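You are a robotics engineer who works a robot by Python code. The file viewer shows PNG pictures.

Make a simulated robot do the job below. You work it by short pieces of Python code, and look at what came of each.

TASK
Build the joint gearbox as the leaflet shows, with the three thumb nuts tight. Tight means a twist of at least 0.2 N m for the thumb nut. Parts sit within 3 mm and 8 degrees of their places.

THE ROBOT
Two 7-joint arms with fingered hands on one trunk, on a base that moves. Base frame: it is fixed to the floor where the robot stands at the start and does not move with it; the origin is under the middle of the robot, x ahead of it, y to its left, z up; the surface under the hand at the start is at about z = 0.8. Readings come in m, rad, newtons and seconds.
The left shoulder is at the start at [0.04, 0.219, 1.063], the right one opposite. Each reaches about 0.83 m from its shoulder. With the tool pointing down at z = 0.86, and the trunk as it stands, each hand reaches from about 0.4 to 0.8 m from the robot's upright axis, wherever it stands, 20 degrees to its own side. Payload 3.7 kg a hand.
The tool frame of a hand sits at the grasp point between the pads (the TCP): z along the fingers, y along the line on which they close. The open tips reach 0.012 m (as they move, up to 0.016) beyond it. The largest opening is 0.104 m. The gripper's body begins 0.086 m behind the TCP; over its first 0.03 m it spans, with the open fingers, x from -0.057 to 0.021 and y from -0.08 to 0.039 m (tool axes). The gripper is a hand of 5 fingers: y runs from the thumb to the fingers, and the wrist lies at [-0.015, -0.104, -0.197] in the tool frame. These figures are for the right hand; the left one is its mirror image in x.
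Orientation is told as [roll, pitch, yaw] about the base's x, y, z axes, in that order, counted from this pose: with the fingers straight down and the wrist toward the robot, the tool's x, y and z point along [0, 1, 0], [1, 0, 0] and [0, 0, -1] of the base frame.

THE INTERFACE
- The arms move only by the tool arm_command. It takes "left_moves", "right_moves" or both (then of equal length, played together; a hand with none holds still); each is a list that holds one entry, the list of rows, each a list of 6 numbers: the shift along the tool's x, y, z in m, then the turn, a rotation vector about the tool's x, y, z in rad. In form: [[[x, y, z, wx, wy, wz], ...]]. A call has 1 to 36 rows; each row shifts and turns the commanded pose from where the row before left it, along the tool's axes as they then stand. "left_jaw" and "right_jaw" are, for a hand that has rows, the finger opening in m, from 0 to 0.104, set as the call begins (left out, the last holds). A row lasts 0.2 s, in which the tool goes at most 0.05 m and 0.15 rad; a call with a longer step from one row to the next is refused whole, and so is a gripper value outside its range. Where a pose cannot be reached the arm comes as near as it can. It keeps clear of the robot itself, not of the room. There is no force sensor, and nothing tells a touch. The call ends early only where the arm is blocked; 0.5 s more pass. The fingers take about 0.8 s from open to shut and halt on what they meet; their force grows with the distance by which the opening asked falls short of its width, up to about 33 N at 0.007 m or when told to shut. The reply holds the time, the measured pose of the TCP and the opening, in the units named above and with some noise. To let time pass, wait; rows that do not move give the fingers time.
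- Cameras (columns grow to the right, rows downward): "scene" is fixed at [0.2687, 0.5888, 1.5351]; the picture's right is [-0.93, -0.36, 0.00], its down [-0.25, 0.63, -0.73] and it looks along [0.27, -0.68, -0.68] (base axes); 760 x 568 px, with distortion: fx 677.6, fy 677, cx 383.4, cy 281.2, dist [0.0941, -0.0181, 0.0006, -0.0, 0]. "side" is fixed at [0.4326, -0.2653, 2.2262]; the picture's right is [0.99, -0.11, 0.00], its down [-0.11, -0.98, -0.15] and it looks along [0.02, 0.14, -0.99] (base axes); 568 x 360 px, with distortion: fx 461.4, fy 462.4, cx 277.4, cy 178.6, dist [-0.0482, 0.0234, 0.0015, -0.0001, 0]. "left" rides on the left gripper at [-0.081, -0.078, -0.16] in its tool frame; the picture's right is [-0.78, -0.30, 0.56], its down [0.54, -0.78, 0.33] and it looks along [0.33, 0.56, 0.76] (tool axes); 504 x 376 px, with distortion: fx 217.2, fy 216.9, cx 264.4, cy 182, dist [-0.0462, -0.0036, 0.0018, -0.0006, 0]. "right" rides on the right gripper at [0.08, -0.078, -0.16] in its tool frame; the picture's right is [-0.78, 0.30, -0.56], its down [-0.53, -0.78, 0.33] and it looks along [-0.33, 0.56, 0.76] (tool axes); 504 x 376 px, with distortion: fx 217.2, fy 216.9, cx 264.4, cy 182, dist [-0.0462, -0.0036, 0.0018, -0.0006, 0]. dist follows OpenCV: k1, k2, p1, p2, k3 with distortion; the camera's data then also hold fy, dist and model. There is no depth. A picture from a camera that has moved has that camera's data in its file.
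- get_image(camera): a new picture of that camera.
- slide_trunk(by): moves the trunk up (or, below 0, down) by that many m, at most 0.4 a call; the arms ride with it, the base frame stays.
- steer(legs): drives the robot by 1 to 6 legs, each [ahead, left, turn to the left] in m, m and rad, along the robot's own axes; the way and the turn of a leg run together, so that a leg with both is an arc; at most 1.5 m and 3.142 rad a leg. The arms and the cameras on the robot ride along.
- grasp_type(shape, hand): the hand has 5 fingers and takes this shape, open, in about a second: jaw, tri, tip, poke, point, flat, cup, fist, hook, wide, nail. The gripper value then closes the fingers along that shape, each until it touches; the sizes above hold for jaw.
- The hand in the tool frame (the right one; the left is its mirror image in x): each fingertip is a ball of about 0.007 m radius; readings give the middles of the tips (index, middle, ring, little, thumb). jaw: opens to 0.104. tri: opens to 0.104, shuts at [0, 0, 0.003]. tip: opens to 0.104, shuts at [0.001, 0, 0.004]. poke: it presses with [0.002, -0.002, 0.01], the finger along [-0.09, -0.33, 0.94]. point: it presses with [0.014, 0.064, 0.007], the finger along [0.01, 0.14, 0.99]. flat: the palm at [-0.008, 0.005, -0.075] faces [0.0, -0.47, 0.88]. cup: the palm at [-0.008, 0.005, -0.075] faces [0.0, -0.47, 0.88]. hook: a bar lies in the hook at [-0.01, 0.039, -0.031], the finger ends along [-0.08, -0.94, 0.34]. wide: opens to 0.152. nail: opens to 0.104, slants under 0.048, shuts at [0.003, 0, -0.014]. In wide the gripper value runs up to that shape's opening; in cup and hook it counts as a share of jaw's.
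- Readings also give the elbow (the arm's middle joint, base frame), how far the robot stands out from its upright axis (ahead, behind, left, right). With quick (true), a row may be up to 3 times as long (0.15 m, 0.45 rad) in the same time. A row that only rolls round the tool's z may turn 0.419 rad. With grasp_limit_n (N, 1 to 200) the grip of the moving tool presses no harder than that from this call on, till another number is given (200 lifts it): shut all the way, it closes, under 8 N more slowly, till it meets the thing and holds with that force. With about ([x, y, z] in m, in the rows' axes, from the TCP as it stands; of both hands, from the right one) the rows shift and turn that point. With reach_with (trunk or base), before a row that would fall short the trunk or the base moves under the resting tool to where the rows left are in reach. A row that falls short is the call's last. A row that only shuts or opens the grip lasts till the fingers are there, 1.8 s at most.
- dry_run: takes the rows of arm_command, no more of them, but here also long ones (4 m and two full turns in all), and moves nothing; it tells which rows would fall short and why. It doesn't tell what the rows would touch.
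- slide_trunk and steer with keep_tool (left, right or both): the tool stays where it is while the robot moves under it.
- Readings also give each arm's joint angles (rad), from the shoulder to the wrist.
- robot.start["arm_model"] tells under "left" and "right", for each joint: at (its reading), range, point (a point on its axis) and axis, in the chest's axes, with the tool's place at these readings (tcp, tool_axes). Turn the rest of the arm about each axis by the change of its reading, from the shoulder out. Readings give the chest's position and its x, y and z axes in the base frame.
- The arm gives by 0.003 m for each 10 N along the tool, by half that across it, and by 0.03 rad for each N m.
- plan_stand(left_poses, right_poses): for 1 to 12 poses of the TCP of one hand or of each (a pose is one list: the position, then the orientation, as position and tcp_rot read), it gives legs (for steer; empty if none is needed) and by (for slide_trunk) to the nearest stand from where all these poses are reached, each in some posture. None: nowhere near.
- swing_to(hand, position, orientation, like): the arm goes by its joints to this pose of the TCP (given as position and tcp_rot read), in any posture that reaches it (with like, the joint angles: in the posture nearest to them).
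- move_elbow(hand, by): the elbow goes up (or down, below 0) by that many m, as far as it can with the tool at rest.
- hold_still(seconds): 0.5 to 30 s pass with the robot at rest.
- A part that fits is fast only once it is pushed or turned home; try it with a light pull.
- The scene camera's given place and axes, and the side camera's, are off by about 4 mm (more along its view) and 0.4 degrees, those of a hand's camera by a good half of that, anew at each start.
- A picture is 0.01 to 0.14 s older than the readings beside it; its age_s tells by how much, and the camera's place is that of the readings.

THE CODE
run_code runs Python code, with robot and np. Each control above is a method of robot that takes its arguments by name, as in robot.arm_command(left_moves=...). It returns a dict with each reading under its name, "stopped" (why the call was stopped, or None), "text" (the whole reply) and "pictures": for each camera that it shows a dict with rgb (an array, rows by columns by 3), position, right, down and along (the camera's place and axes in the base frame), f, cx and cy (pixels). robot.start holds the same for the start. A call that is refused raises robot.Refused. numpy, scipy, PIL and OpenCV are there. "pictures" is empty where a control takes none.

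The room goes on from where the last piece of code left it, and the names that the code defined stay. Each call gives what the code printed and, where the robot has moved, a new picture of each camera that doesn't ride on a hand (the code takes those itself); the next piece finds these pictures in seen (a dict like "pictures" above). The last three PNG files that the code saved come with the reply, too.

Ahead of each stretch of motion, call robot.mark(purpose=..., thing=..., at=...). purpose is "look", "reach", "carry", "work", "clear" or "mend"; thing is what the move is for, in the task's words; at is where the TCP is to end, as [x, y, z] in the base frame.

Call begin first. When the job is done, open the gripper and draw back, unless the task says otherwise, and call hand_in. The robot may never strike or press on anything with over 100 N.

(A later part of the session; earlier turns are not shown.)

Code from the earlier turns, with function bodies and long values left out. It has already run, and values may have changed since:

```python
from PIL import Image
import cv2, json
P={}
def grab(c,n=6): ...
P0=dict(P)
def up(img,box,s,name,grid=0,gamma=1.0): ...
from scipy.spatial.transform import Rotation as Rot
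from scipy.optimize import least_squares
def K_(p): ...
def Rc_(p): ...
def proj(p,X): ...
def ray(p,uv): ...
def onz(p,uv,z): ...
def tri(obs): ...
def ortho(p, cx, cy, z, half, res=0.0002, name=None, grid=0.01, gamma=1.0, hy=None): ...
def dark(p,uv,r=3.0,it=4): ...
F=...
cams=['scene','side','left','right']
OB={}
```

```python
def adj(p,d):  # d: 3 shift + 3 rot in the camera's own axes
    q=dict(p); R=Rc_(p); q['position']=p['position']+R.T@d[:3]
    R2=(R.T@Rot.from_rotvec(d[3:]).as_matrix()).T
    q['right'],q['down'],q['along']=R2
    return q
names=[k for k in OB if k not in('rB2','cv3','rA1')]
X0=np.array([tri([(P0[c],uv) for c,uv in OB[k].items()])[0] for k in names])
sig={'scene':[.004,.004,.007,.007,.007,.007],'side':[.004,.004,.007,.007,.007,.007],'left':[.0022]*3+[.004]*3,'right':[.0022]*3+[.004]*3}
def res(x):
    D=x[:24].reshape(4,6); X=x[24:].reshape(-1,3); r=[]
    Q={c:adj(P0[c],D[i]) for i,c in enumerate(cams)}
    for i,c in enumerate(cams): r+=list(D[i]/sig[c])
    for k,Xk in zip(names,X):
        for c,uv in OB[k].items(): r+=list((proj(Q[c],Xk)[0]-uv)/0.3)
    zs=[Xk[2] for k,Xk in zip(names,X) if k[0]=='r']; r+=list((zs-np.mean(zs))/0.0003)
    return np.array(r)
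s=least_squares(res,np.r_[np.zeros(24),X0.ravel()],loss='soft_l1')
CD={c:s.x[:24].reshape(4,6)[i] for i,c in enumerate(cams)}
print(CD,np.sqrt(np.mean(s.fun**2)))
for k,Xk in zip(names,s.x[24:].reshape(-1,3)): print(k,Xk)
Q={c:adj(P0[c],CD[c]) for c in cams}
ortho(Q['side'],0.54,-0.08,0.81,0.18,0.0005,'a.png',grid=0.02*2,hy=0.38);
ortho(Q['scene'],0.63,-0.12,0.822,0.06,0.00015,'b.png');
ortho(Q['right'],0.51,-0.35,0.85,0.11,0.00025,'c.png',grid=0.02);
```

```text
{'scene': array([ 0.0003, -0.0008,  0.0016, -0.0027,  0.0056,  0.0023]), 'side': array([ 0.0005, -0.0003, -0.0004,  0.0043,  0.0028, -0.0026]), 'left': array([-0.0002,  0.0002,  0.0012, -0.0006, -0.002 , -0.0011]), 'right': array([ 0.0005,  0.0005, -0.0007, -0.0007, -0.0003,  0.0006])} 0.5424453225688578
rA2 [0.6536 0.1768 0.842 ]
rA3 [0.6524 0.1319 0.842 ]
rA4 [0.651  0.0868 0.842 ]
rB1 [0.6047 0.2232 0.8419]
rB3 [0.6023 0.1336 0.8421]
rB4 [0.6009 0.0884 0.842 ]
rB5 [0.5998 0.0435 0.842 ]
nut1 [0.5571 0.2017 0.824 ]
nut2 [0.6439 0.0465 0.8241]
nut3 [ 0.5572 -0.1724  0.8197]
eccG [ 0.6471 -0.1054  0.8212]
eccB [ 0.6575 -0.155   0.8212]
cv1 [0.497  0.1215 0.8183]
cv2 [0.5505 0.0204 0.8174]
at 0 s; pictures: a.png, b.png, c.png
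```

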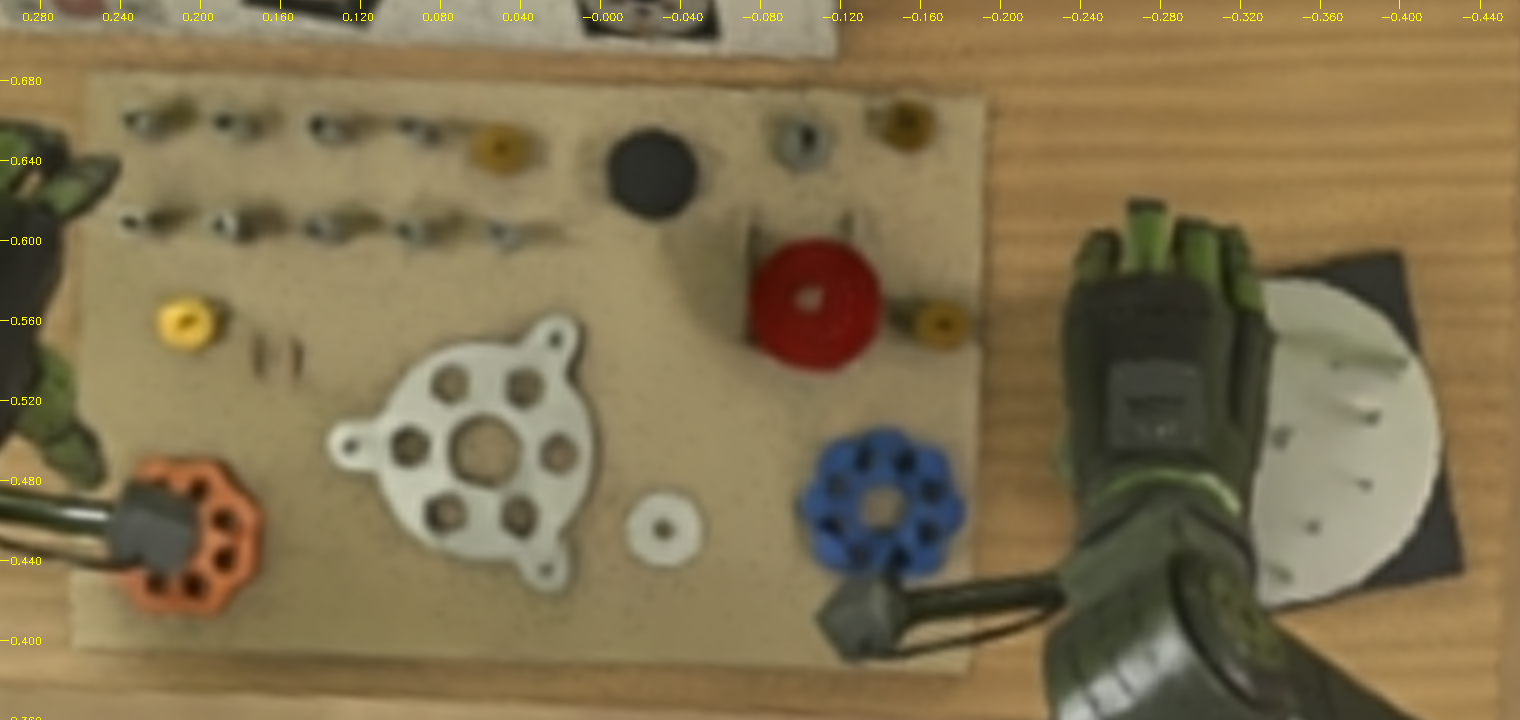

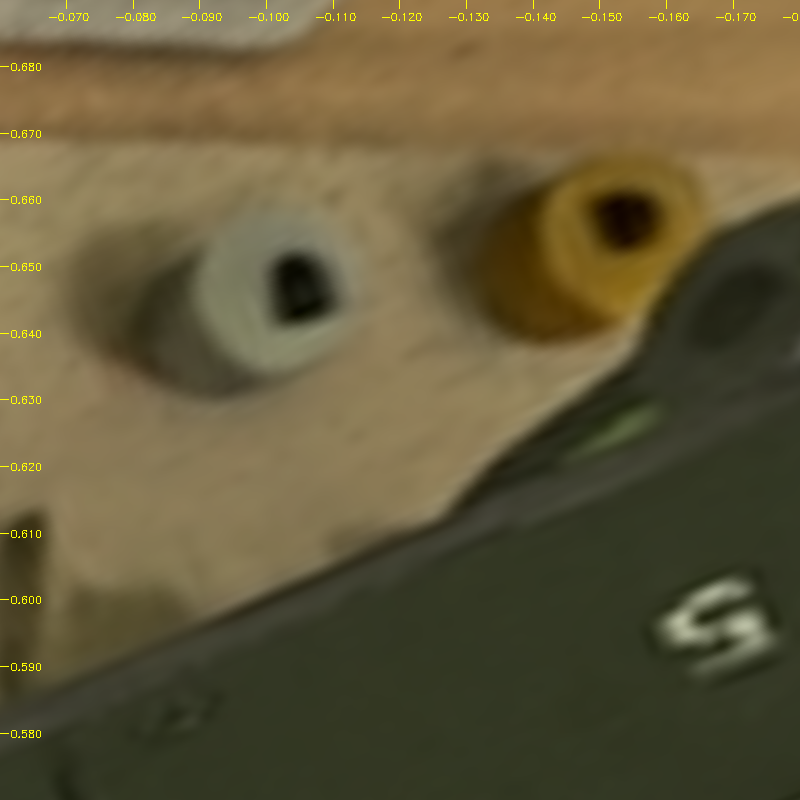

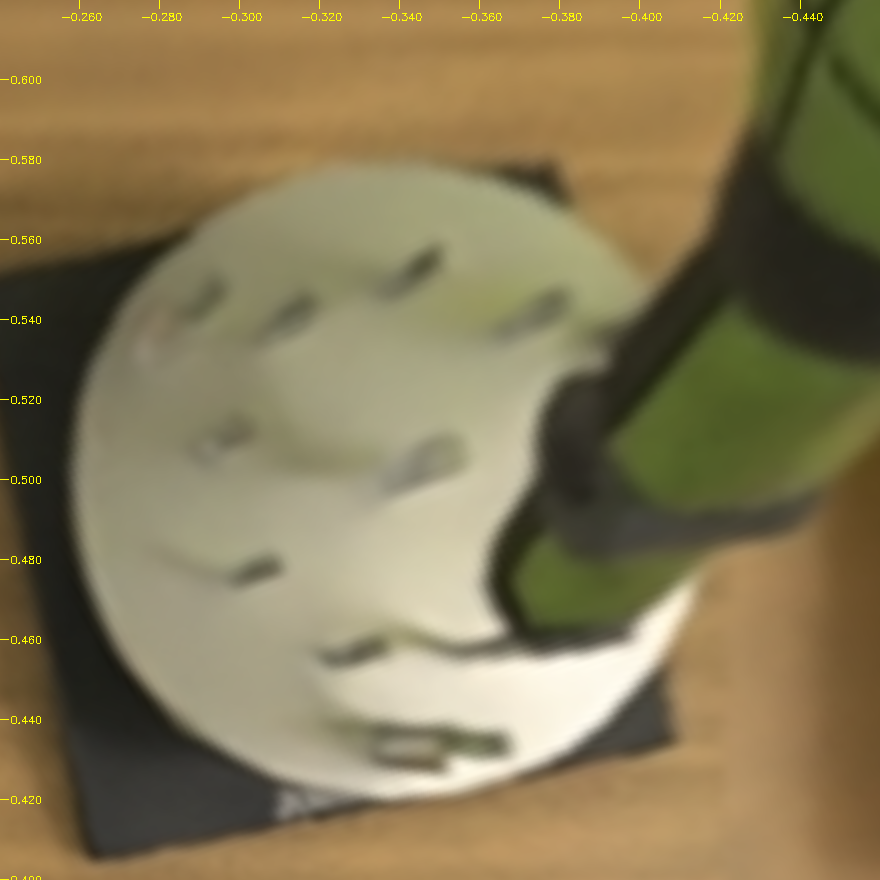

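```python
AM=robot.start['arm_model']
R0=np.array([[0,1,0],[1,0,0],[0,0,-1.]]).T
def Rof(rpy): return Rot.from_euler('xyz',rpy).as_matrix()@R0
def rpyof(R): return Rot.from_matrix(R@R0.T).as_euler('xyz')
def rv(a,t):
    a=np.array(a);a=a/np.linalg.norm(a);Kx=np.array([[0,-a[2],a[1]],[a[2],0,-a[0]],[-a[1],a[0],0]])
    return np.eye(3)+np.sin(t)*Kx+(1-np.cos(t))*Kx@Kx
def fk(h,q,full=False):
    m=AM[h];R=np.eye(3);t=np.zeros(3);pts=[];axs=[]
    for i in range(7):
        p=np.array(m['point'][i]);a=np.array(m['axis'][i])
        pts.append(R@p+t);axs.append(R@a)
        Ri=rv(a,q[i]-m['at'][i]); t=R@(p-Ri@p)+t; R=R@Ri
    T=R@np.array(m['tcp'])+t; Rt=R@np.array(m['tool_axes']).T
    return (T,Rt,np.array(pts),np.array(axs)) if full else (T,Rt)
def ik(h,pos,R,q0,chest,it=60,mar=0.05):
    rg=np.array(AM[h]['range']);q=np.array(q0,float);pos=np.array(pos)-chest
    for i in range(it):
        T,Rt,pts,axs=fk(h,q,True)
        e=np.r_[pos-T,0.3*Rot.from_matrix(R@Rt.T).as_rotvec()]
        if np.linalg.norm(e)<2e-4: break
        J=np.vstack([np.cross(axs,T-pts).T,0.3*axs.T])
        for k in range(3):
            dq=J.T@np.linalg.solve(J@J.T+4e-4*np.eye(6),e)
            bad=((q<=rg[:,0]+mar+1e-6)&(dq<0))|((q>=rg[:,1]-mar-1e-6)&(dq>0))
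            if not bad.any(): break
            J[:,bad]=0
        dq*=min(1,0.3/np.abs(dq).max()); q=np.clip(q+dq,rg[:,0]+mar,rg[:,1]-mar)
    return q,np.linalg.norm(e)
def yawrange(h,pos,chest):
    q0=np.array(AM[h]['at']);out=[]
    best=None
    for y0 in [0,20,-20,40,-40,60,-60]:
        q,e=ik(h,pos,Rof([0,0,np.radians(y0)]),q0,chest,mar=0.02)
        if e<1e-3: best=(y0,q);break
    if best is None: return None
    for sgn in(-1,1):
        y,q=best
        while abs(y)<200:
            q2,e=ik(h,pos,Rof([0,0,np.radians(y+10*sgn)]),q,chest,mar=0.02)
            if e>1e-3:break
            y+=10*sgn;q=q2
        out.append(y)
    return out
pl={'base':(0.5,-0.338,0.88),'eccB':(0.655,-0.154,0.82),'blue':(0.465,-0.14,0.82),'cover':(0.495,0.055,0.82),'orange':(0.45,0.21,0.82),'rA1':(0.655,0.222,0.83),'rB5':(0.6,0.044,0.83)}
for ch in [(0,0,1.063),(0.05,-0.1,1.063),(0.05,0.1,1.063),(0.0,0.1,1.063),(0,0,0.95),(0,0,1.2)]:
    print(ch)
    for h in ['left','right']:
        print('  ',h,{k:yawrange(h,v,np.array(ch)) for k,v in pl.items()})
```

```text
(0, 0, 1.063)
   left {'base': None, 'eccB': None, 'blue': [-140, 40], 'cover': [-200, 130], 'orange': [-200, 100], 'rA1': [-70, 90], 'rB5': [-100, 80]}
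   right {'base': [-200, 20], 'eccB': [-80, 20], 'blue': [-200, 50], 'cover': [-90, 60], 'orange': [0, 70], 'rA1': None, 'rB5': [-50, 40]}
(0.05, -0.1, 1.063)
   left {'base': [-110, -10], 'eccB': [-90, 50], 'blue': [-200, 100], 'cover': [-200, 90], 'orange': [-200, 110], 'rA1': [-80, 120], 'rB5': [-140, 140]}
   right {'base': [-200, 30], 'eccB': [-80, 40], 'blue': [-200, 60], 'cover': [-40, 70], 'orange': None, 'rA1': None, 'rB5': [-20, 50]}
(0.05, 0.1, 1.063)
   left {'base': None, 'eccB': None, 'blue': [-120, -10], 'cover': [-200, 100], 'orange': [-200, 80], 'rA1': [-100, 100], 'rB5': [-120, 70]}
   right {'base': [-200, 0], 'eccB': [-120, 20], 'blue': [-200, 40], 'cover': [-200, 60], 'orange': [-70, 70], 'rA1': [-20, 40], 'rB5': [-120, 40]}
(0.0, 0.1, 1.063)
   left {'base': None, 'eccB': None, 'blue': [-100, -10], 'cover': [-150, 90], 'orange': [-200, 120], 'rA1': [-70, 70], 'rB5': [-90, 50]}
   right {'base': [-170, 0], 'eccB': [-90, 10], 'blue': [-200, 30], 'cover': [-200, 50], 'orange': [-60, 70], 'rA1': [10, 30], 'rB5': [-90, 40]}
(0, 0, 0.95)
   left {'base': None, 'eccB': None, 'blue': [-140, 40], 'cover': [-180, 130], 'orange': [-200, 130], 'rA1': [-70, 80], 'rB5': [-100, 80]}
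   right {'base': [-140, 20], 'eccB': [-80, 20], 'blue': [-200, 50], 'cover': [-80, 60], 'orange': [0, 70], 'rA1': None, 'rB5': [-50, 40]}
(0, 0, 1.2)
   left {'base': None, 'eccB': None, 'blue': [-130, 30], 'cover': [-160, 140], 'orange': [-200, 110], 'rA1': [-60, 70], 'rB5': [-90, 70]}
   right {'base': [-200, 20], 'eccB': [-60, 20], 'blue': [-200, 50], 'cover': [-70, 60], 'orange': [0, 70], 'rA1': None, 'rB5': [-40, 40]}
at 0 s; pictures: none, as the robot has not moved
```

```python
# leaflet corners (scene, left)
c1,e=tri([(Q['scene'],(292.5,270)),(Q['left'],(429,118.5)),(Q['right'],(162.5,141.5))]);print(c1,e)
c2,e=tri([(Q['scene'],(119,490)),(Q['left'],(265.5,213))]);print(c2,e)
c3,e=tri([(Q['scene'],(180.5,102)),(Q['right'],(246.5,16.5))]);print(c3,e)
ex=(c1-c2);W=np.linalg.norm(ex);ex/=W; ey=c3-c1; ey-=ex*(ex@ey);H=np.linalg.norm(ey);ey/=H;print(W,H)
def leaf(p,u0,u1,v0,v1,res):
    U,V=np.meshgrid(np.arange(u0,u1,res),np.arange(v1,v0,-res))
    X=c2+U.reshape(-1,1)*ex+V.reshape(-1,1)*ey
    uv=proj(p,X).reshape(*U.shape,2).astype(np.float32)
    return cv2.remap(p['rgb'],uv[...,0],uv[...,1],cv2.INTER_LANCZOS4)
Image.fromarray(leaf(Q['scene'],0,W,0,H,0.00026)).save('a.png')
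Image.fromarray(leaf(Q['left'],0,W,0,H,0.00033)).save('b.png')
up(P['scene']['rgb'],(435,160,475,210),20,'c.png',grid=10,gamma=1.5)
```

```text
[ 0.6917 -0.1161  0.8069] [array([ 0.3, -0.2]), array([-0.4,  0.6]), array([ 0.6, -0.2])]
[0.7091 0.2989 0.8028] [array([-0.1, -0.1]), array([0.2, 0.3])]
[ 0.8422 -0.1246  1.0637] [array([0.4, 1. ]), array([ 1.1, -0.8])]
0.4154400212661216 0.29778190468225385
at 0 s; pictures: a.png, b.png, c.png
```

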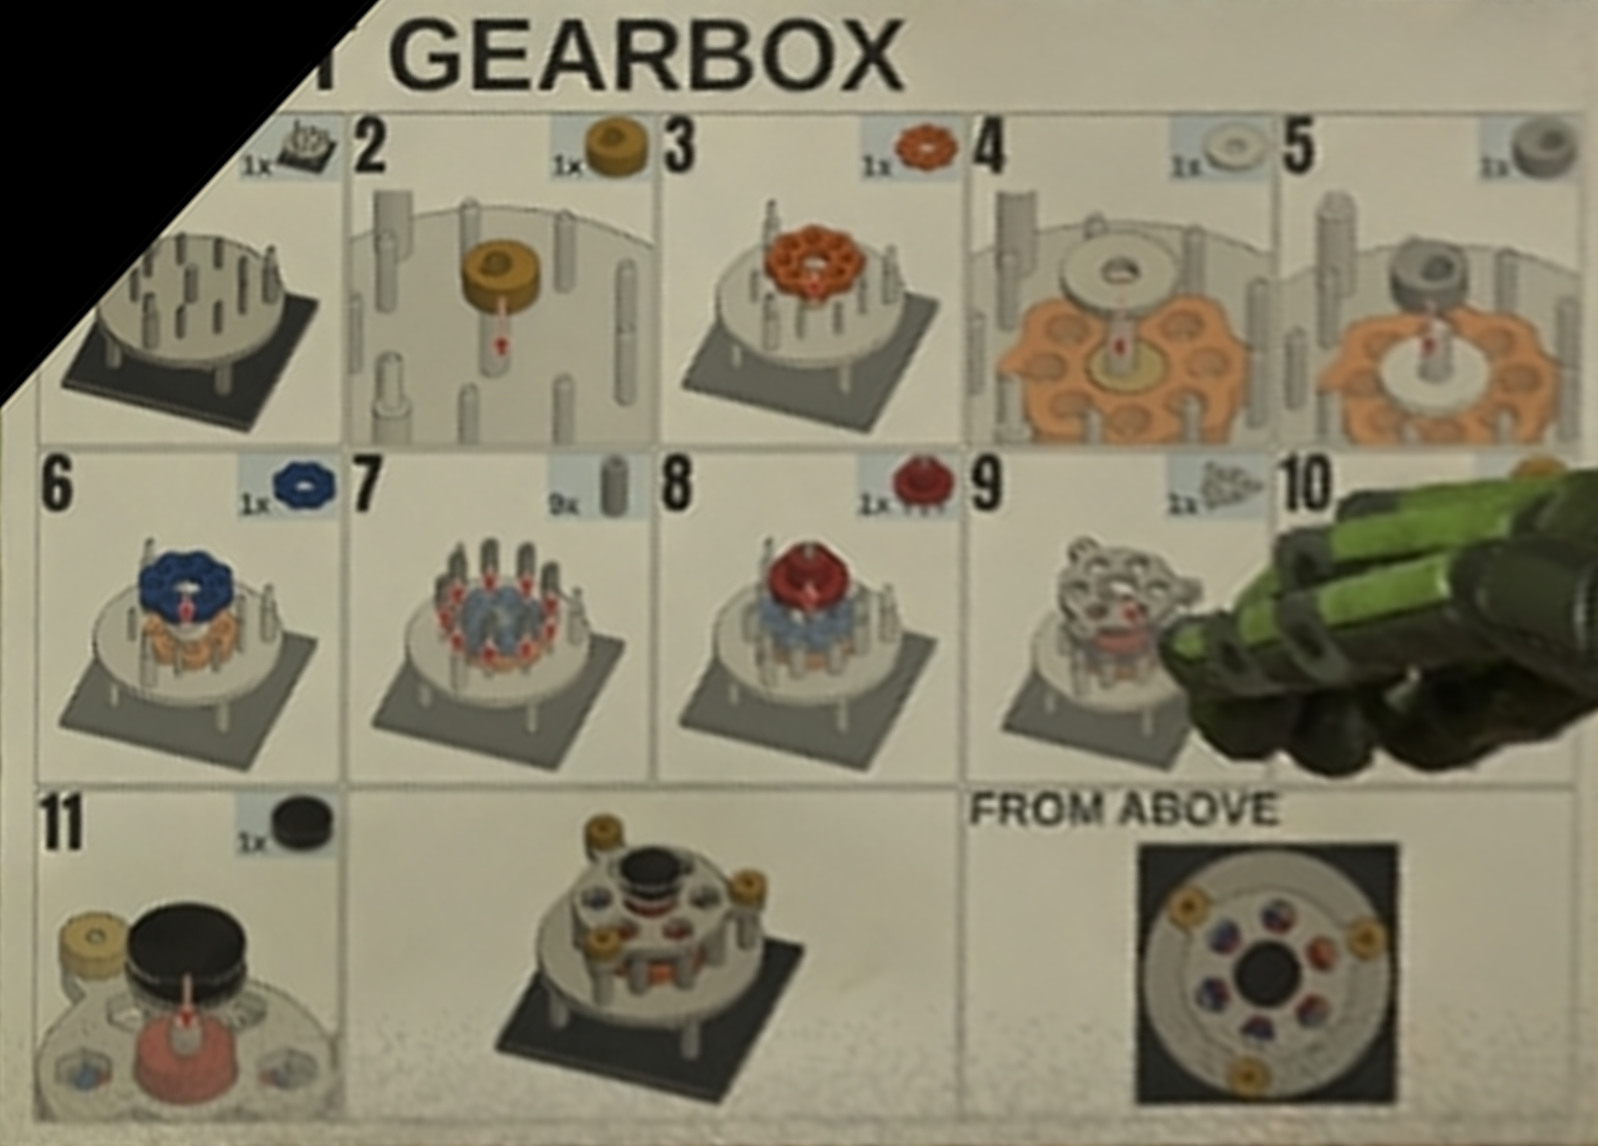

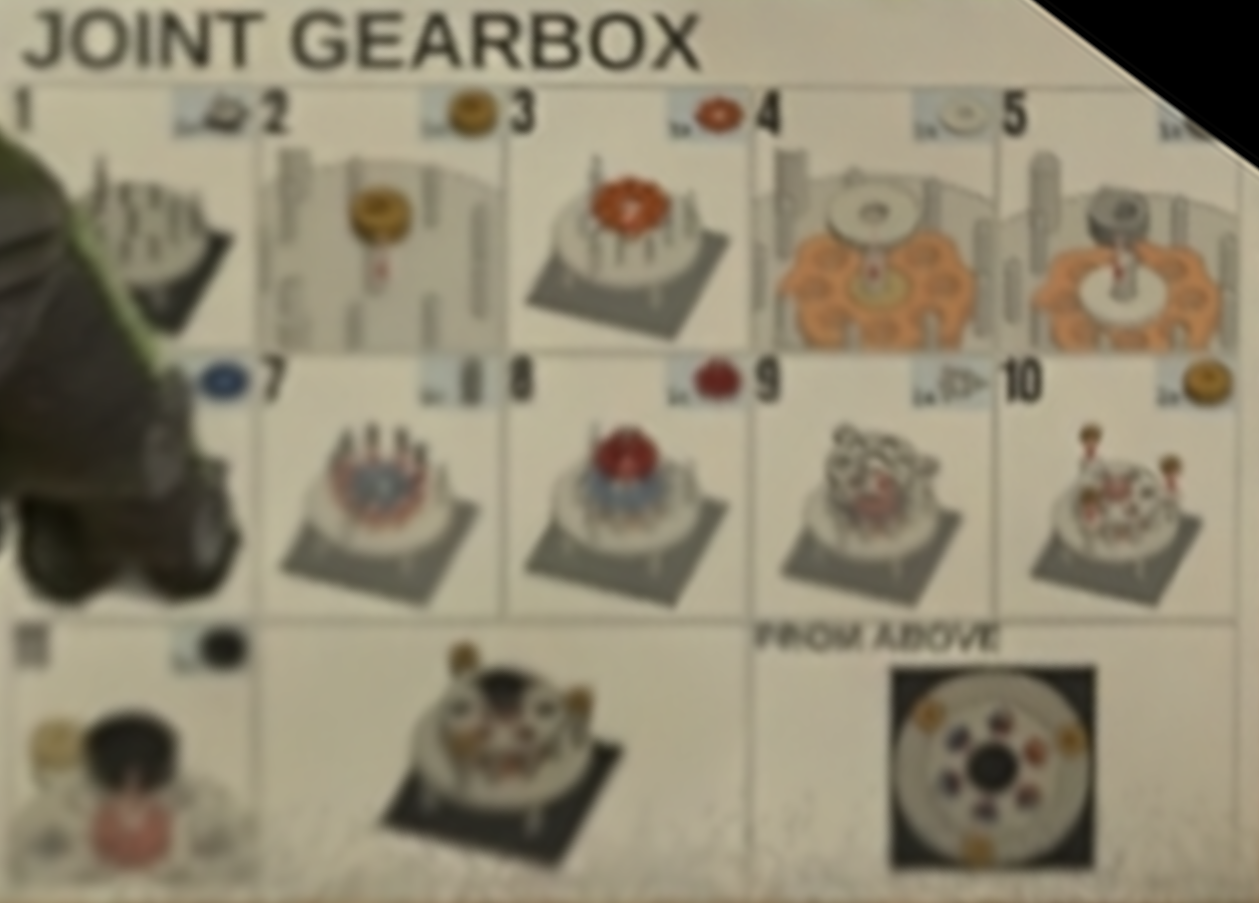

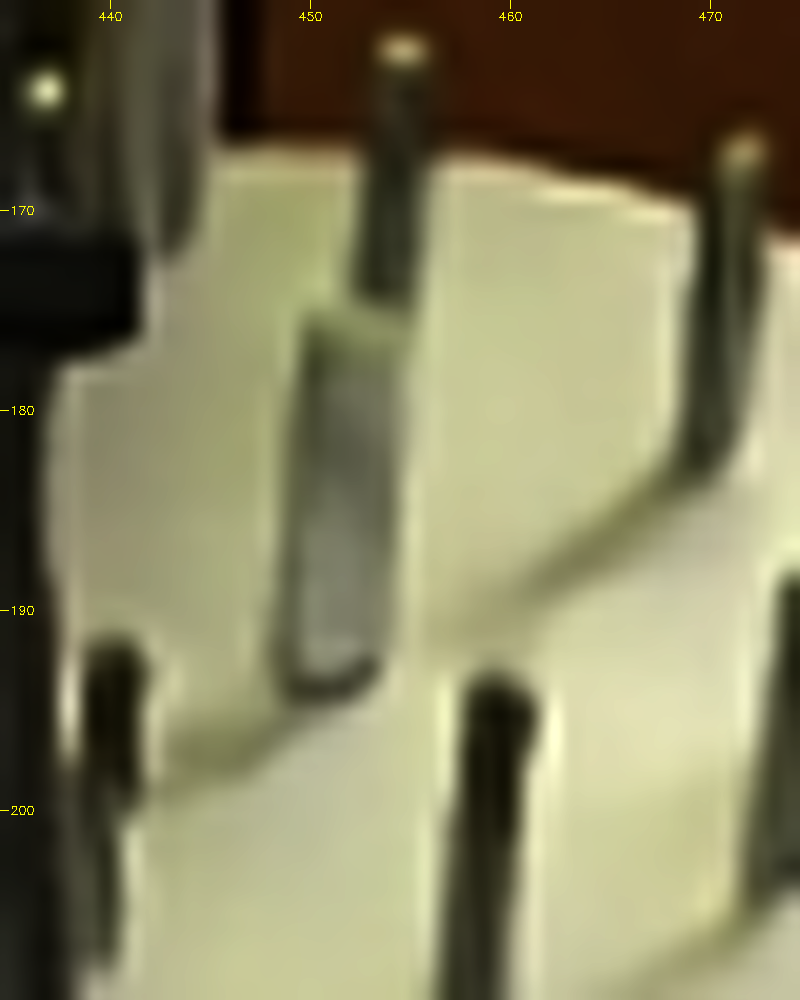

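```python
def state(n=1):
    rs=[robot.get_image(camera='side') for i in range(n)]
    return rs
r=robot.get_image(camera='side'); print({k:v for k,v in r.items() if k not in('pictures',)})
def rows_between(p0,Ra,p1,Rb,n):
    rows=[];rvv=Rot.from_matrix(Ra.T@Rb).as_rotvec()/n;R=Ra.copy();d=(np.array(p1)-p0)/n
    for i in range(n):
        rows.append(list(map(float,np.r_[R.T@d,rvv]))); R=R@Rot.from_rotvec(rvv).as_matrix()
    return rows
p0=np.array(robot.start['right_position']);Ra=Rof(robot.start['right_tcp_rot'])
for tgt,yaws in [((0.5,-0.338,0.89),[20,40,60,-120,-170]),((0.655,-0.154,0.82),[-70,-100,30,50])]:
    for y in yaws:
        rows=rows_between(p0,Ra,tgt,Rof([0,0,0]),4)+rows_between(np.array(tgt),Rof([0,0,0]),tgt,Rof([0,0,np.radians(y)]),abs(y)//10)
        d=robot.dry_run(right_moves=[rows]); print(tgt,y,d['text'])
```

```text
{'stopped': None, 'text': 'taken', 'taken': ''}
(0.5, -0.338, 0.89) 20 every row is in reach
right fingertips at the last pose, as now bent (base frame): [[0.551, -0.312, 0.888], [0.558, -0.327, 0.887], [0.564, -0.343, 0.891], [0.567, -0.358, 0.91], [0.443, -0.357, 0.889]]
(0.5, -0.338, 0.89) 40 right hand would fall short: row 7, 8 (row 7: joint 7 at its end (1 is at the shoulder); short by 0.001 m and 0.122 rad; another posture of the arm reaches the last pose; with reach_with the robot looks for a place from which the rows are in reach)
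right fingertips at the last pose, as now bent (base frame): [[0.539, -0.295, 0.888], [0.551, -0.308, 0.887], [0.562, -0.321, 0.891], [0.57, -0.333, 0.91], [0.454, -0.375, 0.889]]
(0.5, -0.338, 0.89) 60 right hand would fall short: row 7, 8, 9, 10 (row 7: joint 7 at its end (1 is at the shoulder); short by 0.001 m and 0.122 rad; another posture of the arm reaches the last pose; with reach_with the robot looks for a place from which the rows are in reach)
right fingertips at the last pose, as now bent (base frame): [[0.523, -0.284, 0.888], [0.538, -0.291, 0.887], [0.553, -0.3, 0.891], [0.564, -0.309, 0.91], [0.469, -0.388, 0.889]]
(0.5, -0.338, 0.89) -120 every row is in reach
right fingertips at the last pose, as now bent (base frame): [[0.475, -0.39, 0.888], [0.46, -0.383, 0.887], [0.445, -0.374, 0.891], [0.433, -0.365, 0.91], [0.528, -0.286, 0.889]]
(0.5, -0.338, 0.89) -170 every row is in reach
right fingertips at the last pose, as now bent (base frame): [[0.443, -0.353, 0.888], [0.439, -0.336, 0.887], [0.436, -0.32, 0.891], [0.435, -0.305, 0.91], [0.557, -0.327, 0.889]]
(0.655, -0.154, 0.82) -70 every row is in reach
right fingertips at the last pose, as now bent (base frame): [[0.679, -0.205, 0.818], [0.664, -0.212, 0.817], [0.648, -0.218, 0.821], [0.633, -0.221, 0.84], [0.634, -0.098, 0.819]]
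(0.655, -0.154, 0.82) -100 right hand would fall short: row 13, 14 (row 13: the arm is stretched; short by 0.002 m and 0.105 rad; no clear posture reaches the last pose from here; it does with the base 0.1 m ahead and 0.0 to the left; it does with the tool turned by [0.297, -0.436, 0.0] rad about the base axes; with reach_with the robot looks for a place from which the rows are in reach)
right fingertips at the last pose, as now bent (base frame): [[0.65, -0.211, 0.818], [0.633, -0.209, 0.817], [0.616, -0.206, 0.821], [0.602, -0.202, 0.84], [0.664, -0.095, 0.819]]
(0.655, -0.154, 0.82) 30 every row is in reach
right fingertips at the last pose, as now bent (base frame): [[0.701, -0.119, 0.818], [0.71, -0.133, 0.817], [0.719, -0.148, 0.821], [0.725, -0.162, 0.84], [0.603, -0.183, 0.819]]
(0.655, -0.154, 0.82) 50 right hand would fall short: row 8, 9 (row 8: joint 7 at its end (1 is at the shoulder); short by 0.0 m and 0.175 rad; another posture of the arm reaches the last pose; with reach_with the robot looks for a place from which the rows are in reach)
right fingertips at the last pose, as now bent (base frame): [[0.686, -0.105, 0.818], [0.7, -0.115, 0.817], [0.713, -0.126, 0.821], [0.723, -0.137, 0.84], [0.616, -0.198, 0.819]]
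at 0 s; pictures: scene, side
```

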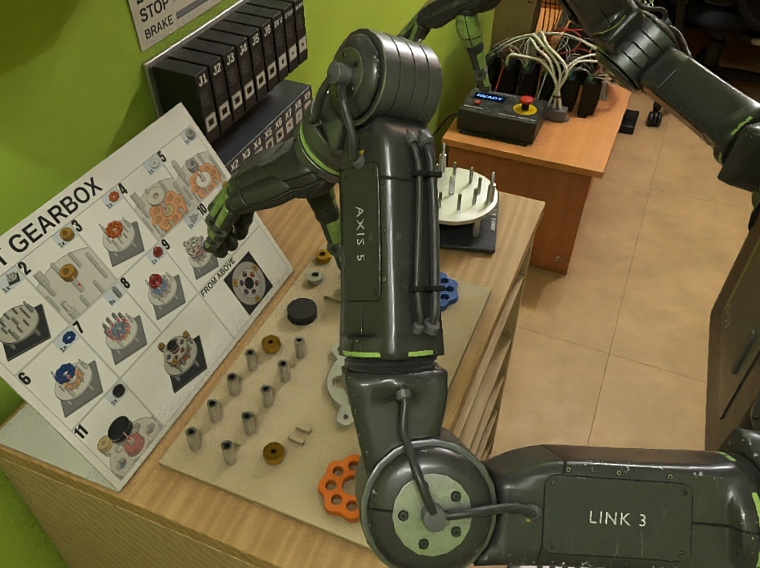

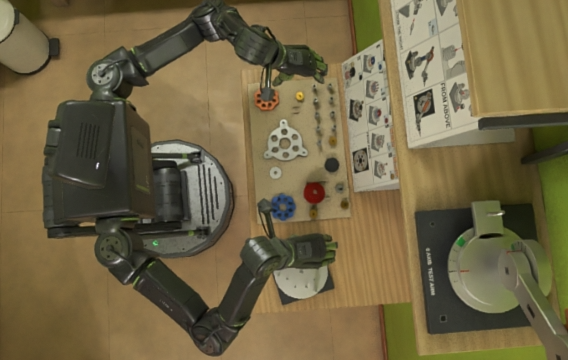

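```python
def yawrange2(h,pos,st):
    x,y,hd,z=st; Rz=rv([0,0,1],np.radians(hd))
    pos=Rz.T@(np.array(pos)-[x,y,z])
    r=yawrange(h,pos,np.zeros(3))
    return None if r is None else [r[0]+hd,r[1]+hd]
for st in [(0.06,0.06,0,1.063),(0.03,0.05,25,1.063),(0.0,0.03,30,1.063),(0.05,0.0,30,1.063),(0.03,0.0,40,1.063),(0.05,0.04,15,1.063),(0.05,0.0,20,1.063)]:
    print(st,{k:yawrange2('right',v,st) for k,v in pl.items()})
```

```text
(0.06, 0.06, 0, 1.063) {'base': [-200, 10], 'eccB': [-120, 30], 'blue': [-200, 50], 'cover': [-200, 60], 'orange': [-40, 80], 'rA1': [0, 40], 'rB5': [-110, 50]}
(0.03, 0.05, 25, 1.063) {'base': [-175, 125], 'eccB': [-175, 25], 'blue': [25, 115], 'cover': [-175, 65], 'orange': [-175, 85], 'rA1': [-55, 55], 'rB5': [-175, 55]}
(0.0, 0.03, 30, 1.063) {'base': [-170, 130], 'eccB': [-160, 30], 'blue': [20, 130], 'cover': [-170, 70], 'orange': [-170, 80], 'rA1': [-40, 50], 'rB5': [-170, 50]}
(0.05, 0.0, 30, 1.063) {'base': [20, 120], 'eccB': [-170, 40], 'blue': [60, 120], 'cover': [-170, 80], 'orange': [-170, 90], 'rA1': [-50, 60], 'rB5': [-170, 60]}
(0.03, 0.0, 40, 1.063) {'base': [-160, -20], 'eccB': [20, 160], 'blue': [60, 130], 'cover': [-160, 80], 'orange': [-160, 90], 'rA1': [-60, 60], 'rB5': [-160, 60]}
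(0.05, 0.04, 15, 1.063) {'base': [-185, 15], 'eccB': [-155, 35], 'blue': [25, 45], 'cover': [-185, 75], 'orange': [-185, 85], 'rA1': [-35, 55], 'rB5': [-185, 55]}
(0.05, 0.0, 20, 1.063) {'base': [-180, 20], 'eccB': [-180, 40], 'blue': [40, 110], 'cover': [-180, 70], 'orange': [-90, 90], 'rA1': [-30, 50], 'rB5': [-180, 60]}
at 0 s; pictures: none, as the robot has not moved
```

```python
robot.mark(purpose='reach',thing='brass eccentric',at=[0.655,-0.154,0.82])
r=robot.steer(legs=[[0.036,0.062,0.175]]); print(r['text'])
r=robot.grasp_type(shape='tri',hand='right'); print(r['text'])
LAST=r
P1={c:grab(c,6) for c in cams}
up(P1['right']['rgb'],(0,0,504,376),2,'a.png')
print(P1['right']['position'])
```

```text
t: 1.7
left_position: [0.5318, 0.3015, 1.1066]
left_tcp_rot: [0.001, 0.0, 0.173]
left_gripper_width: 0.1036
left_shape: jaw
left_fingertips: [[-0.0056, 0.0573, 0.0026], [0.0112, 0.0594, 0.0037], [0.0286, 0.0595, 0.0001], [0.0427, 0.0575, -0.0185], [0.0006, -0.0593, 0.0024]]
left_joint angles: [1.634, 0.443, -0.796, 1.566, 0.99, -1.997, 0.784]
left_elbow: [0.2951, 0.4606, 1.0947]
right_position: [0.5721, -0.1049, 1.0979]
right_tcp_rot: [0.0, 0.002, 0.174]
right_gripper_width: 0.1036
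right_shape: jaw
right_fingertips: [[0.0063, 0.0579, 0.0031], [-0.0116, 0.0589, 0.0042], [-0.0276, 0.0597, -0.0003], [-0.043, 0.0576, -0.0185], [-0.0007, -0.0589, 0.0021]]
right_joint angles: [1.656, 0.82, -0.862, 1.709, -1.918, 1.878, -2.442]
right_elbow: [0.3699, -0.3256, 1.0944]
trunk travel left (down, up): [-0.3, 0.171]
robot x, y, heading: [0.0283, 0.0632, 0.178]
stands out: [0.61, 0.398, 0.42, 0.52]
chest position: [0.0318, 0.0643, 1.0619]
chest axes: [[0.9849, 0.1729, -0.0022], [-0.1729, 0.9849, 0.0005], [0.0022, -0.0001, 1.0]]
t: 2.6
left_position: [0.53, 0.3019, 1.1087]
left_tcp_rot: [0.003, 0.0, 0.172]
left_gripper_width: 0.1036
left_shape: jaw
left_fingertips: [[-0.0056, 0.0573, 0.0026], [0.0112, 0.0594, 0.0037], [0.0286, 0.0595, 0.0001], [0.0427, 0.0575, -0.0185], [0.0006, -0.0593, 0.0024]]
left_joint angles: [1.634, 0.443, -0.796, 1.564, 0.99, -1.997, 0.782]
left_elbow: [0.2951, 0.4606, 1.0947]
right_position: [0.5723, -0.1054, 1.0977]
right_tcp_rot: [0.002, 0.002, 0.172]
right_gripper_width: 0.1022
right_shape: tri
right_fingertips: [[0.0077, 0.0584, 0.0028], [-0.0093, 0.0594, 0.0042], [-0.0256, -0.0073, -0.0523], [-0.0362, -0.0095, -0.0559], [-0.0007, -0.0589, 0.0021]]
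right_joint angles: [1.655, 0.82, -0.862, 1.709, -1.918, 1.878, -2.443]
right_elbow: [0.3699, -0.3256, 1.0944]
trunk travel left (down, up): [-0.3, 0.171]
robot x, y, heading: [0.0283, 0.063, 0.176]
stands out: [0.611, 0.398, 0.42, 0.521]
chest position: [0.0318, 0.0639, 1.0619]
chest axes: [[0.985, 0.1728, -0.0021], [-0.1728, 0.985, 0.0006], [0.0022, -0.0002, 1.0]]
[ 0.4811 -0.0388  1.2588]
at 3 s; pictures: scene, side, a.png
```

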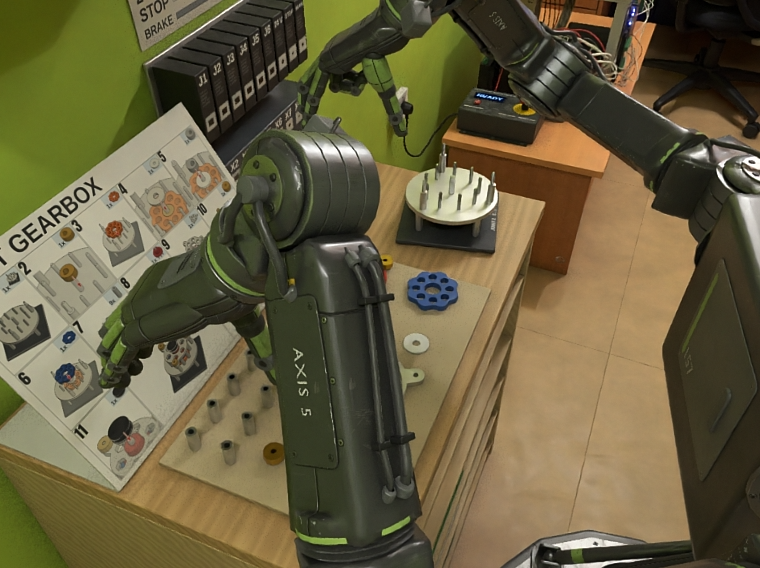

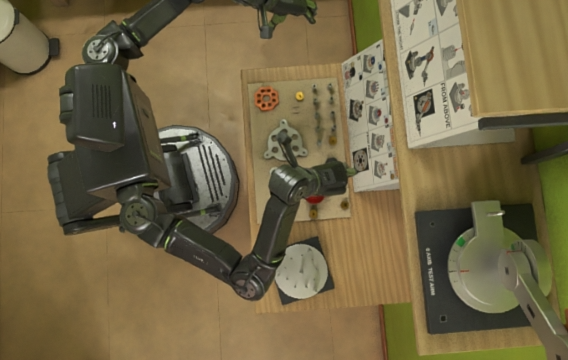

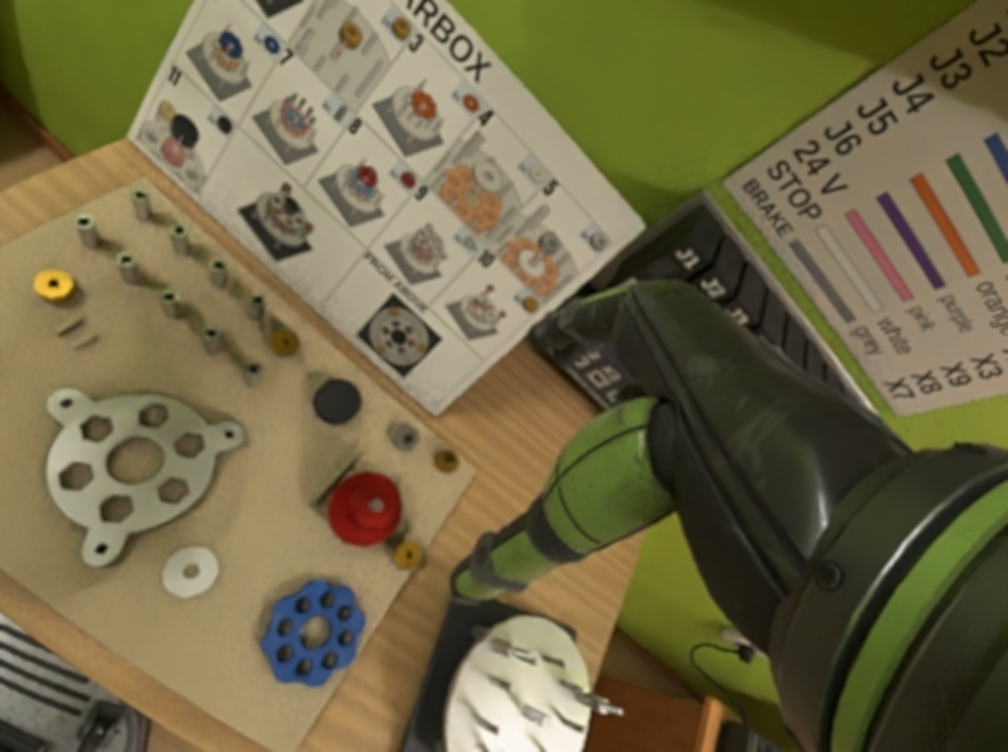

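```python
ps=[robot.get_image(camera='right')['pictures']['right'] for i in range(12)]
print(np.array([np.r_[p['position'],p['along'],p['right']] for p in ps]))
print({k:v for k,v in robot.get_image(camera='right').items() if k!='pictures'})
up(P1['scene']['rgb'],(390,135,505,260),9,'a.png',grid=10)
up(P1['side']['rgb'],(265,230,340,310),11,'b.png',grid=10)
up(P1['right']['rgb'],(0,80,260,376),4,'c.png',grid=20)
```

```text
[[ 0.4811 -0.0388  1.2588  0.6042 -0.2323 -0.7622  0.4261 -0.7141  0.5554]
 [ 0.4811 -0.0388  1.2588  0.6042 -0.2323 -0.7622  0.4261 -0.7141  0.5554]
 [ 0.4811 -0.0388  1.2588  0.6042 -0.2323 -0.7622  0.4261 -0.7141  0.5554]
 [ 0.4811 -0.0388  1.2588  0.6042 -0.2323 -0.7622  0.4261 -0.7141  0.5554]
 [ 0.4811 -0.0388  1.2588  0.6042 -0.2323 -0.7622  0.4261 -0.7141  0.5554]
 [ 0.4811 -0.0388  1.2588  0.6042 -0.2323 -0.7622  0.4261 -0.7141  0.5554]
 [ 0.4811 -0.0388  1.2588  0.6042 -0.2323 -0.7622  0.4261 -0.7141  0.5554]
 [ 0.4811 -0.0388  1.2588  0.6042 -0.2323 -0.7622  0.4261 -0.7141  0.5554]
 [ 0.4811 -0.0388  1.2588  0.6042 -0.2323 -0.7622  0.4261 -0.7141  0.5554]
 [ 0.4811 -0.0388  1.2588  0.6042 -0.2323 -0.7622  0.4261 -0.7141  0.5554]
 [ 0.4811 -0.0388  1.2588  0.6042 -0.2323 -0.7622  0.4261 -0.7141  0.5554]
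 [ 0.4811 -0.0388  1.2588  0.6042 -0.2323 -0.7622  0.4261 -0.7141  0.5554]]
{'stopped': None, 'text': 'taken', 'taken': ''}
at 3 s; pictures: a.png, b.png, c.png
```

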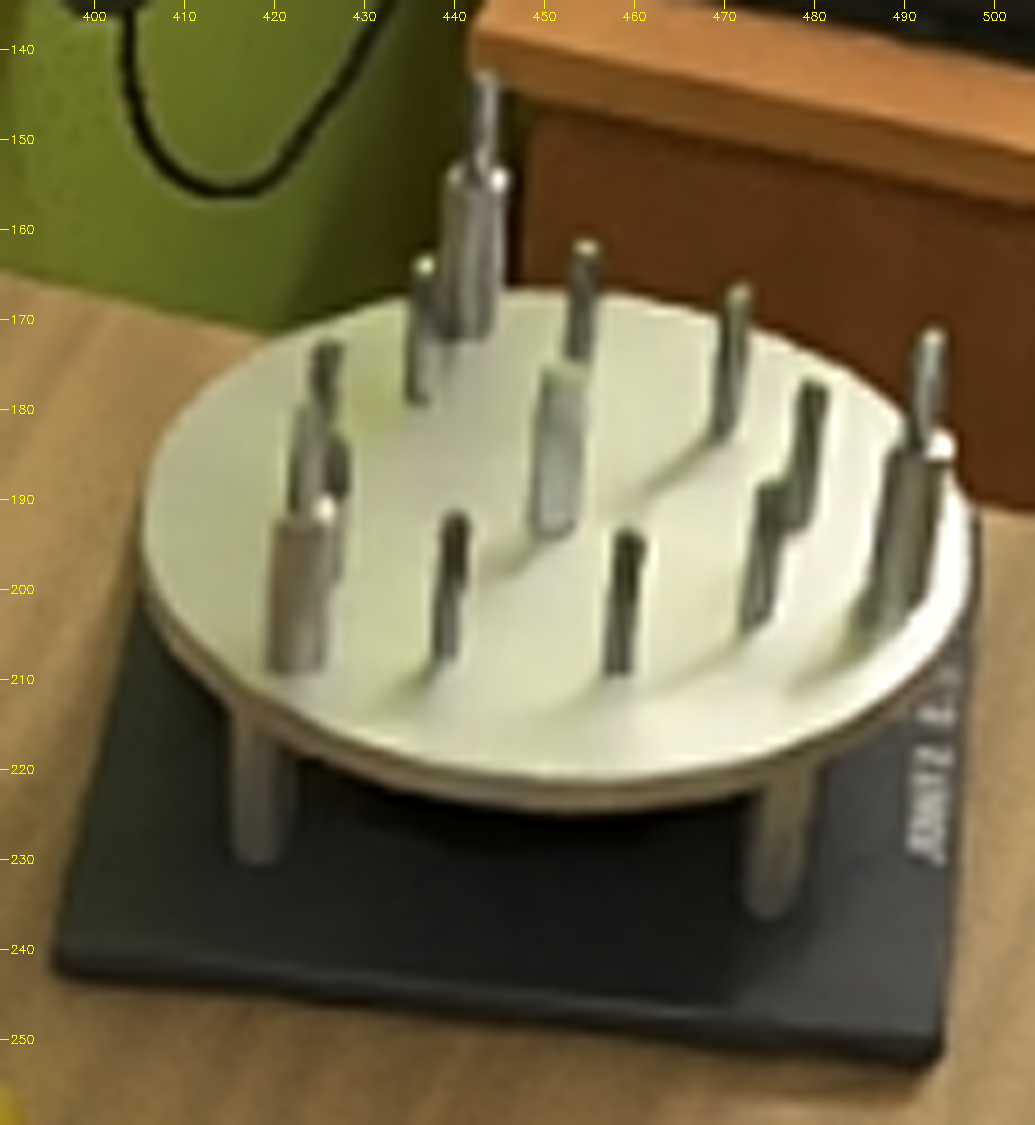

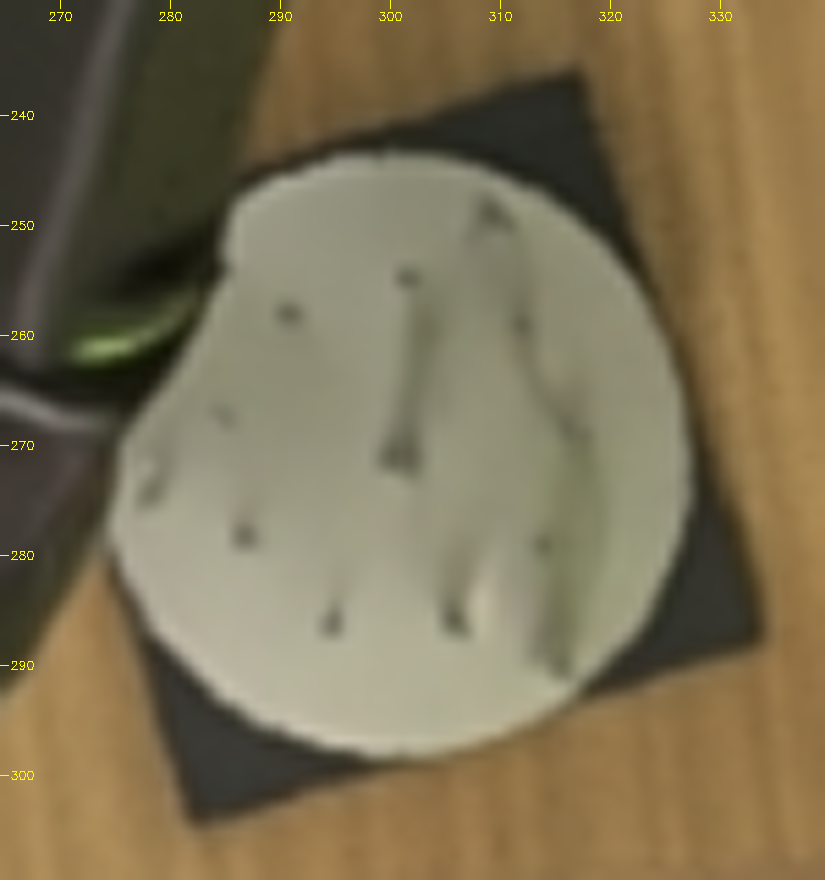

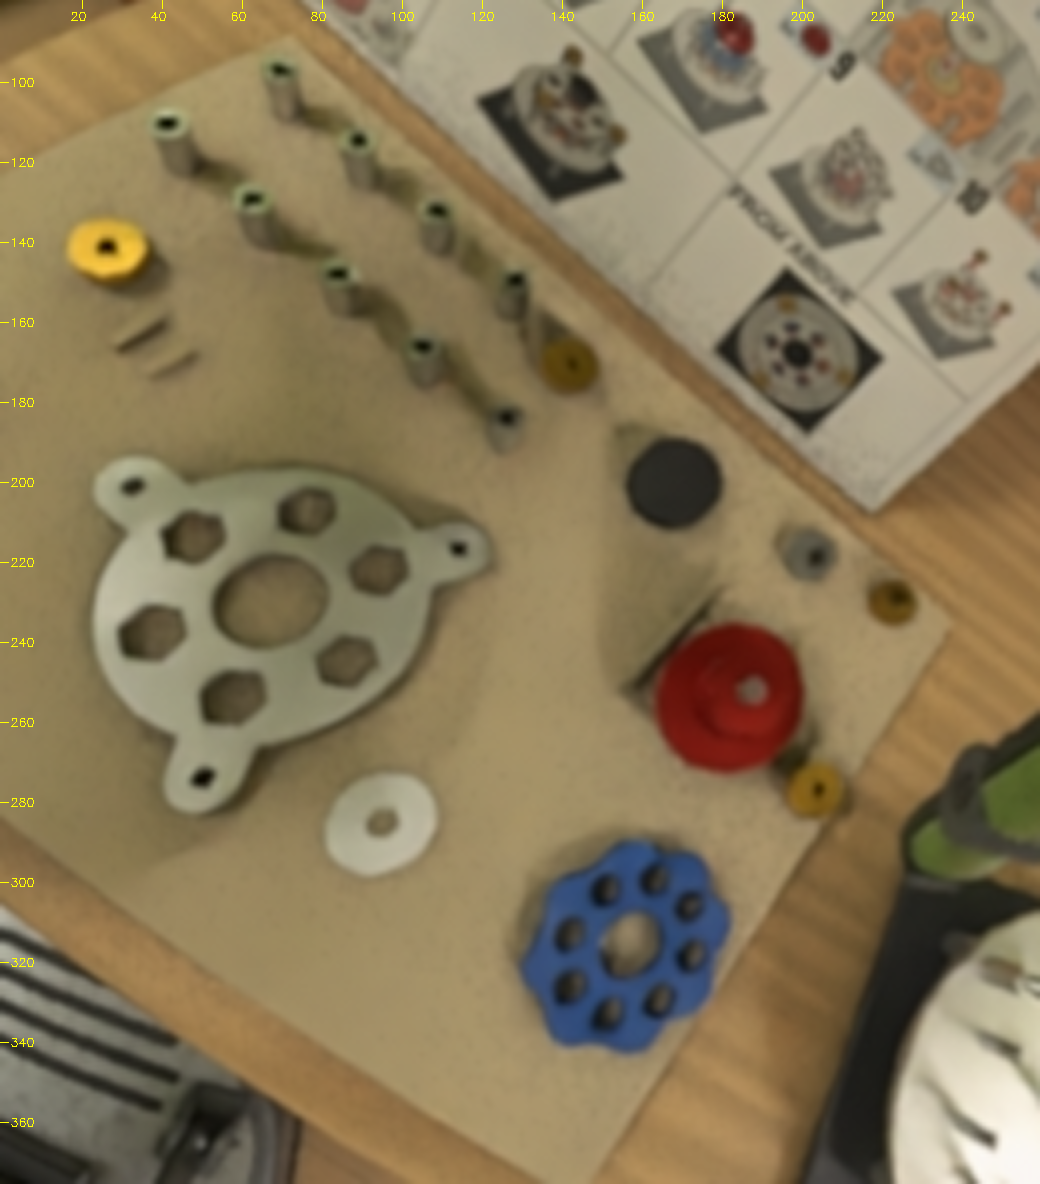

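```python
from scipy.interpolate import PchipInterpolator
def ypose(yaw,roll=0,pitch=0): return Rof(np.radians([roll,pitch,yaw]))
PAIRS=[(np.array(robot.start['right_position']),Rof(robot.start['right_tcp_rot']),P0['right']),
       (np.array(LAST['right_position']),Rof(LAST['right_tcp_rot']),P1['right'])]
def camtool():
    t=np.mean([R.T@(p['position']-T) for T,R,p in PAIRS],0)
    Rm=Rot.from_matrix([R.T@Rc_(p).T for T,R,p in PAIRS]).mean().as_matrix()
    return t,Rm
print(camtool())
CT_t=np.array([0.0805,-0.078,-0.1605]); CT_R=camtool()[1]
def tcp_of(p):
    R=Rc_(p).T@CT_R.T; return p['position']-R@CT_t,R
def now():
    return tcp_of(robot.get_image(camera='right')['pictures']['right'])
def show(T,R): return '%s rpy %s'%(np.round(T,4),np.round(np.degrees(rpyof(R)),2))
def plan(T0,Rs,wps,v=0.045,w=0.14,acc=0.018,rnd=0.03,vend=None):
    """wps: list of (pos,R). corners are rounded; gives list of (pos,R), one a row"""
    pts=[np.array(T0,float)]+[np.array(p,float) for p,_ in wps]; Rl=[Rs]+[R for _,R in wps]
    e=[rpyof(R) for R in Rl]; e=np.array(e); e[:,2]=np.unwrap(e[:,2])
    Z=np.c_[np.array(pts),e*(v/w)]
    D=[Z[0]]
    for i in range(1,len(Z)-1):
        a=Z[i-1]-Z[i];b=Z[i+1]-Z[i];la=np.linalg.norm(a);lb=np.linalg.norm(b)
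        if la<1e-9 or lb<1e-9: D.append(Z[i]);continue
        r=min(rnd,0.5*la,0.5*lb);A=Z[i]+a/la*r;B=Z[i]+b/lb*r
        for t in np.linspace(0,1,12): D.append((1-t)**2*A+2*t*(1-t)*Z[i]+t*t*B)
    D.append(Z[-1]);D=np.array(D);dd=np.diff(D,axis=0)
    s=np.r_[0,np.cumsum(np.maximum(np.linalg.norm(dd[:,:3],axis=1),np.linalg.norm(dd[:,3:],axis=1))+1e-12)];L=s[-1]
    n=1
    while True:
        i=np.arange(n); st=np.minimum(v,np.minimum(acc*(i+1),(vend or acc)+acc*(n-1-i)))
        if st.sum()>=L:break
        n+=1
    ss=np.cumsum(st)*L/st.sum()
    out=[]
    for x in ss:
        z=np.array([np.interp(x,s,D[:,k]) for k in range(6)]); out.append((z[:3],Rof(z[3:]/(v/w))))
    return out
def torows(T0,Rs,path):
    rows=[];T,R=np.array(T0),Rs
    for p,Rn in path:
        rows.append([float(x) for x in np.r_[R.T@(p-T),Rot.from_matrix(R.T@Rn).as_rotvec()]]);T,R=p,Rn
    return rows
LOG=[]
def go(wps,jaw=None,lim=None,dry=False,extra=None,tail=0,start=None,**kw):
    global LAST
    T,R=start or now()
    wps=[(p,ypose(y) if np.isscalar(y) else y) for p,y in wps]
    rows=torows(T,R,plan(T,R,wps,**kw))+[[0.]*6]*tail
    a=dict(right_moves=[rows])
    if extra: a.update(extra(len(rows)))
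    d=robot.dry_run(**{k:v for k,v in a.items() if k.endswith('moves')})
    if dry or not d['text'].startswith('every row'):
        print(len(rows),'rows; DRY:',d['text']); return None
    if jaw is not None: a['right_jaw']=float(jaw)
    if lim is not None: a['grasp_limit_n']=lim
    return done(robot.arm_command(**a),wps[-1][0],len(rows))
def done(r,tgt=None,n=0):
    global LAST
    LAST=r; p=robot.get_image(camera='right')['pictures']['right']
    PAIRS.append((np.array(r['right_position']),Rof(r['right_tcp_rot']),p)); LOG.append(r)
    T,R=tcp_of(p)
    print('t',r['t'],n,'rows',show(T,R),'err mm',None if tgt is None else np.round((T-tgt)*1e3,1),'w',r['right_gripper_width'],'stopped',r['stopped'],'j',r['right_joint angles'])
    return r
TL=np.array(LAST['left_position']);RL=Rof(LAST['left_tcp_rot'])
def leftpark(n):
    s=0.5-0.5*np.cos(np.pi*np.arange(1,n+1)/n)
    path=[(TL+(np.array([0.33,0.56,0.97])-TL)*x,ypose(10+25*x)) for x in s]
    return dict(left_moves=[torows(TL,RL,path)])
print(show(*now()))
go([((0.64,-0.15,0.93),-85),((0.655,-0.153,0.87),-100)],dry=True,extra=leftpark)
```

```text
(array([ 0.0814, -0.0783, -0.1607]), array([[-0.7756, -0.5356, -0.3339],
       [ 0.2965, -0.7762,  0.5564],
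       [-0.5572,  0.3326,  0.7609]]))
[ 0.5715 -0.1045  1.0981] rpy [0.1  0.08 9.88]
16 rows; DRY: every row is in reach
left fingertips at the last pose, as now bent (base frame): [[0.38, 0.588, 0.966], [0.371, 0.603, 0.965], [0.362, 0.617, 0.969], [0.351, 0.628, 0.988], [0.281, 0.526, 0.968]]
right fingertips at the last pose, as now bent (base frame): [[0.652, -0.211, 0.869], [0.635, -0.209, 0.868], [0.631, -0.141, 0.924], [0.619, -0.137, 0.928], [0.665, -0.095, 0.87]]
at 3 s; pictures: scene, side
```

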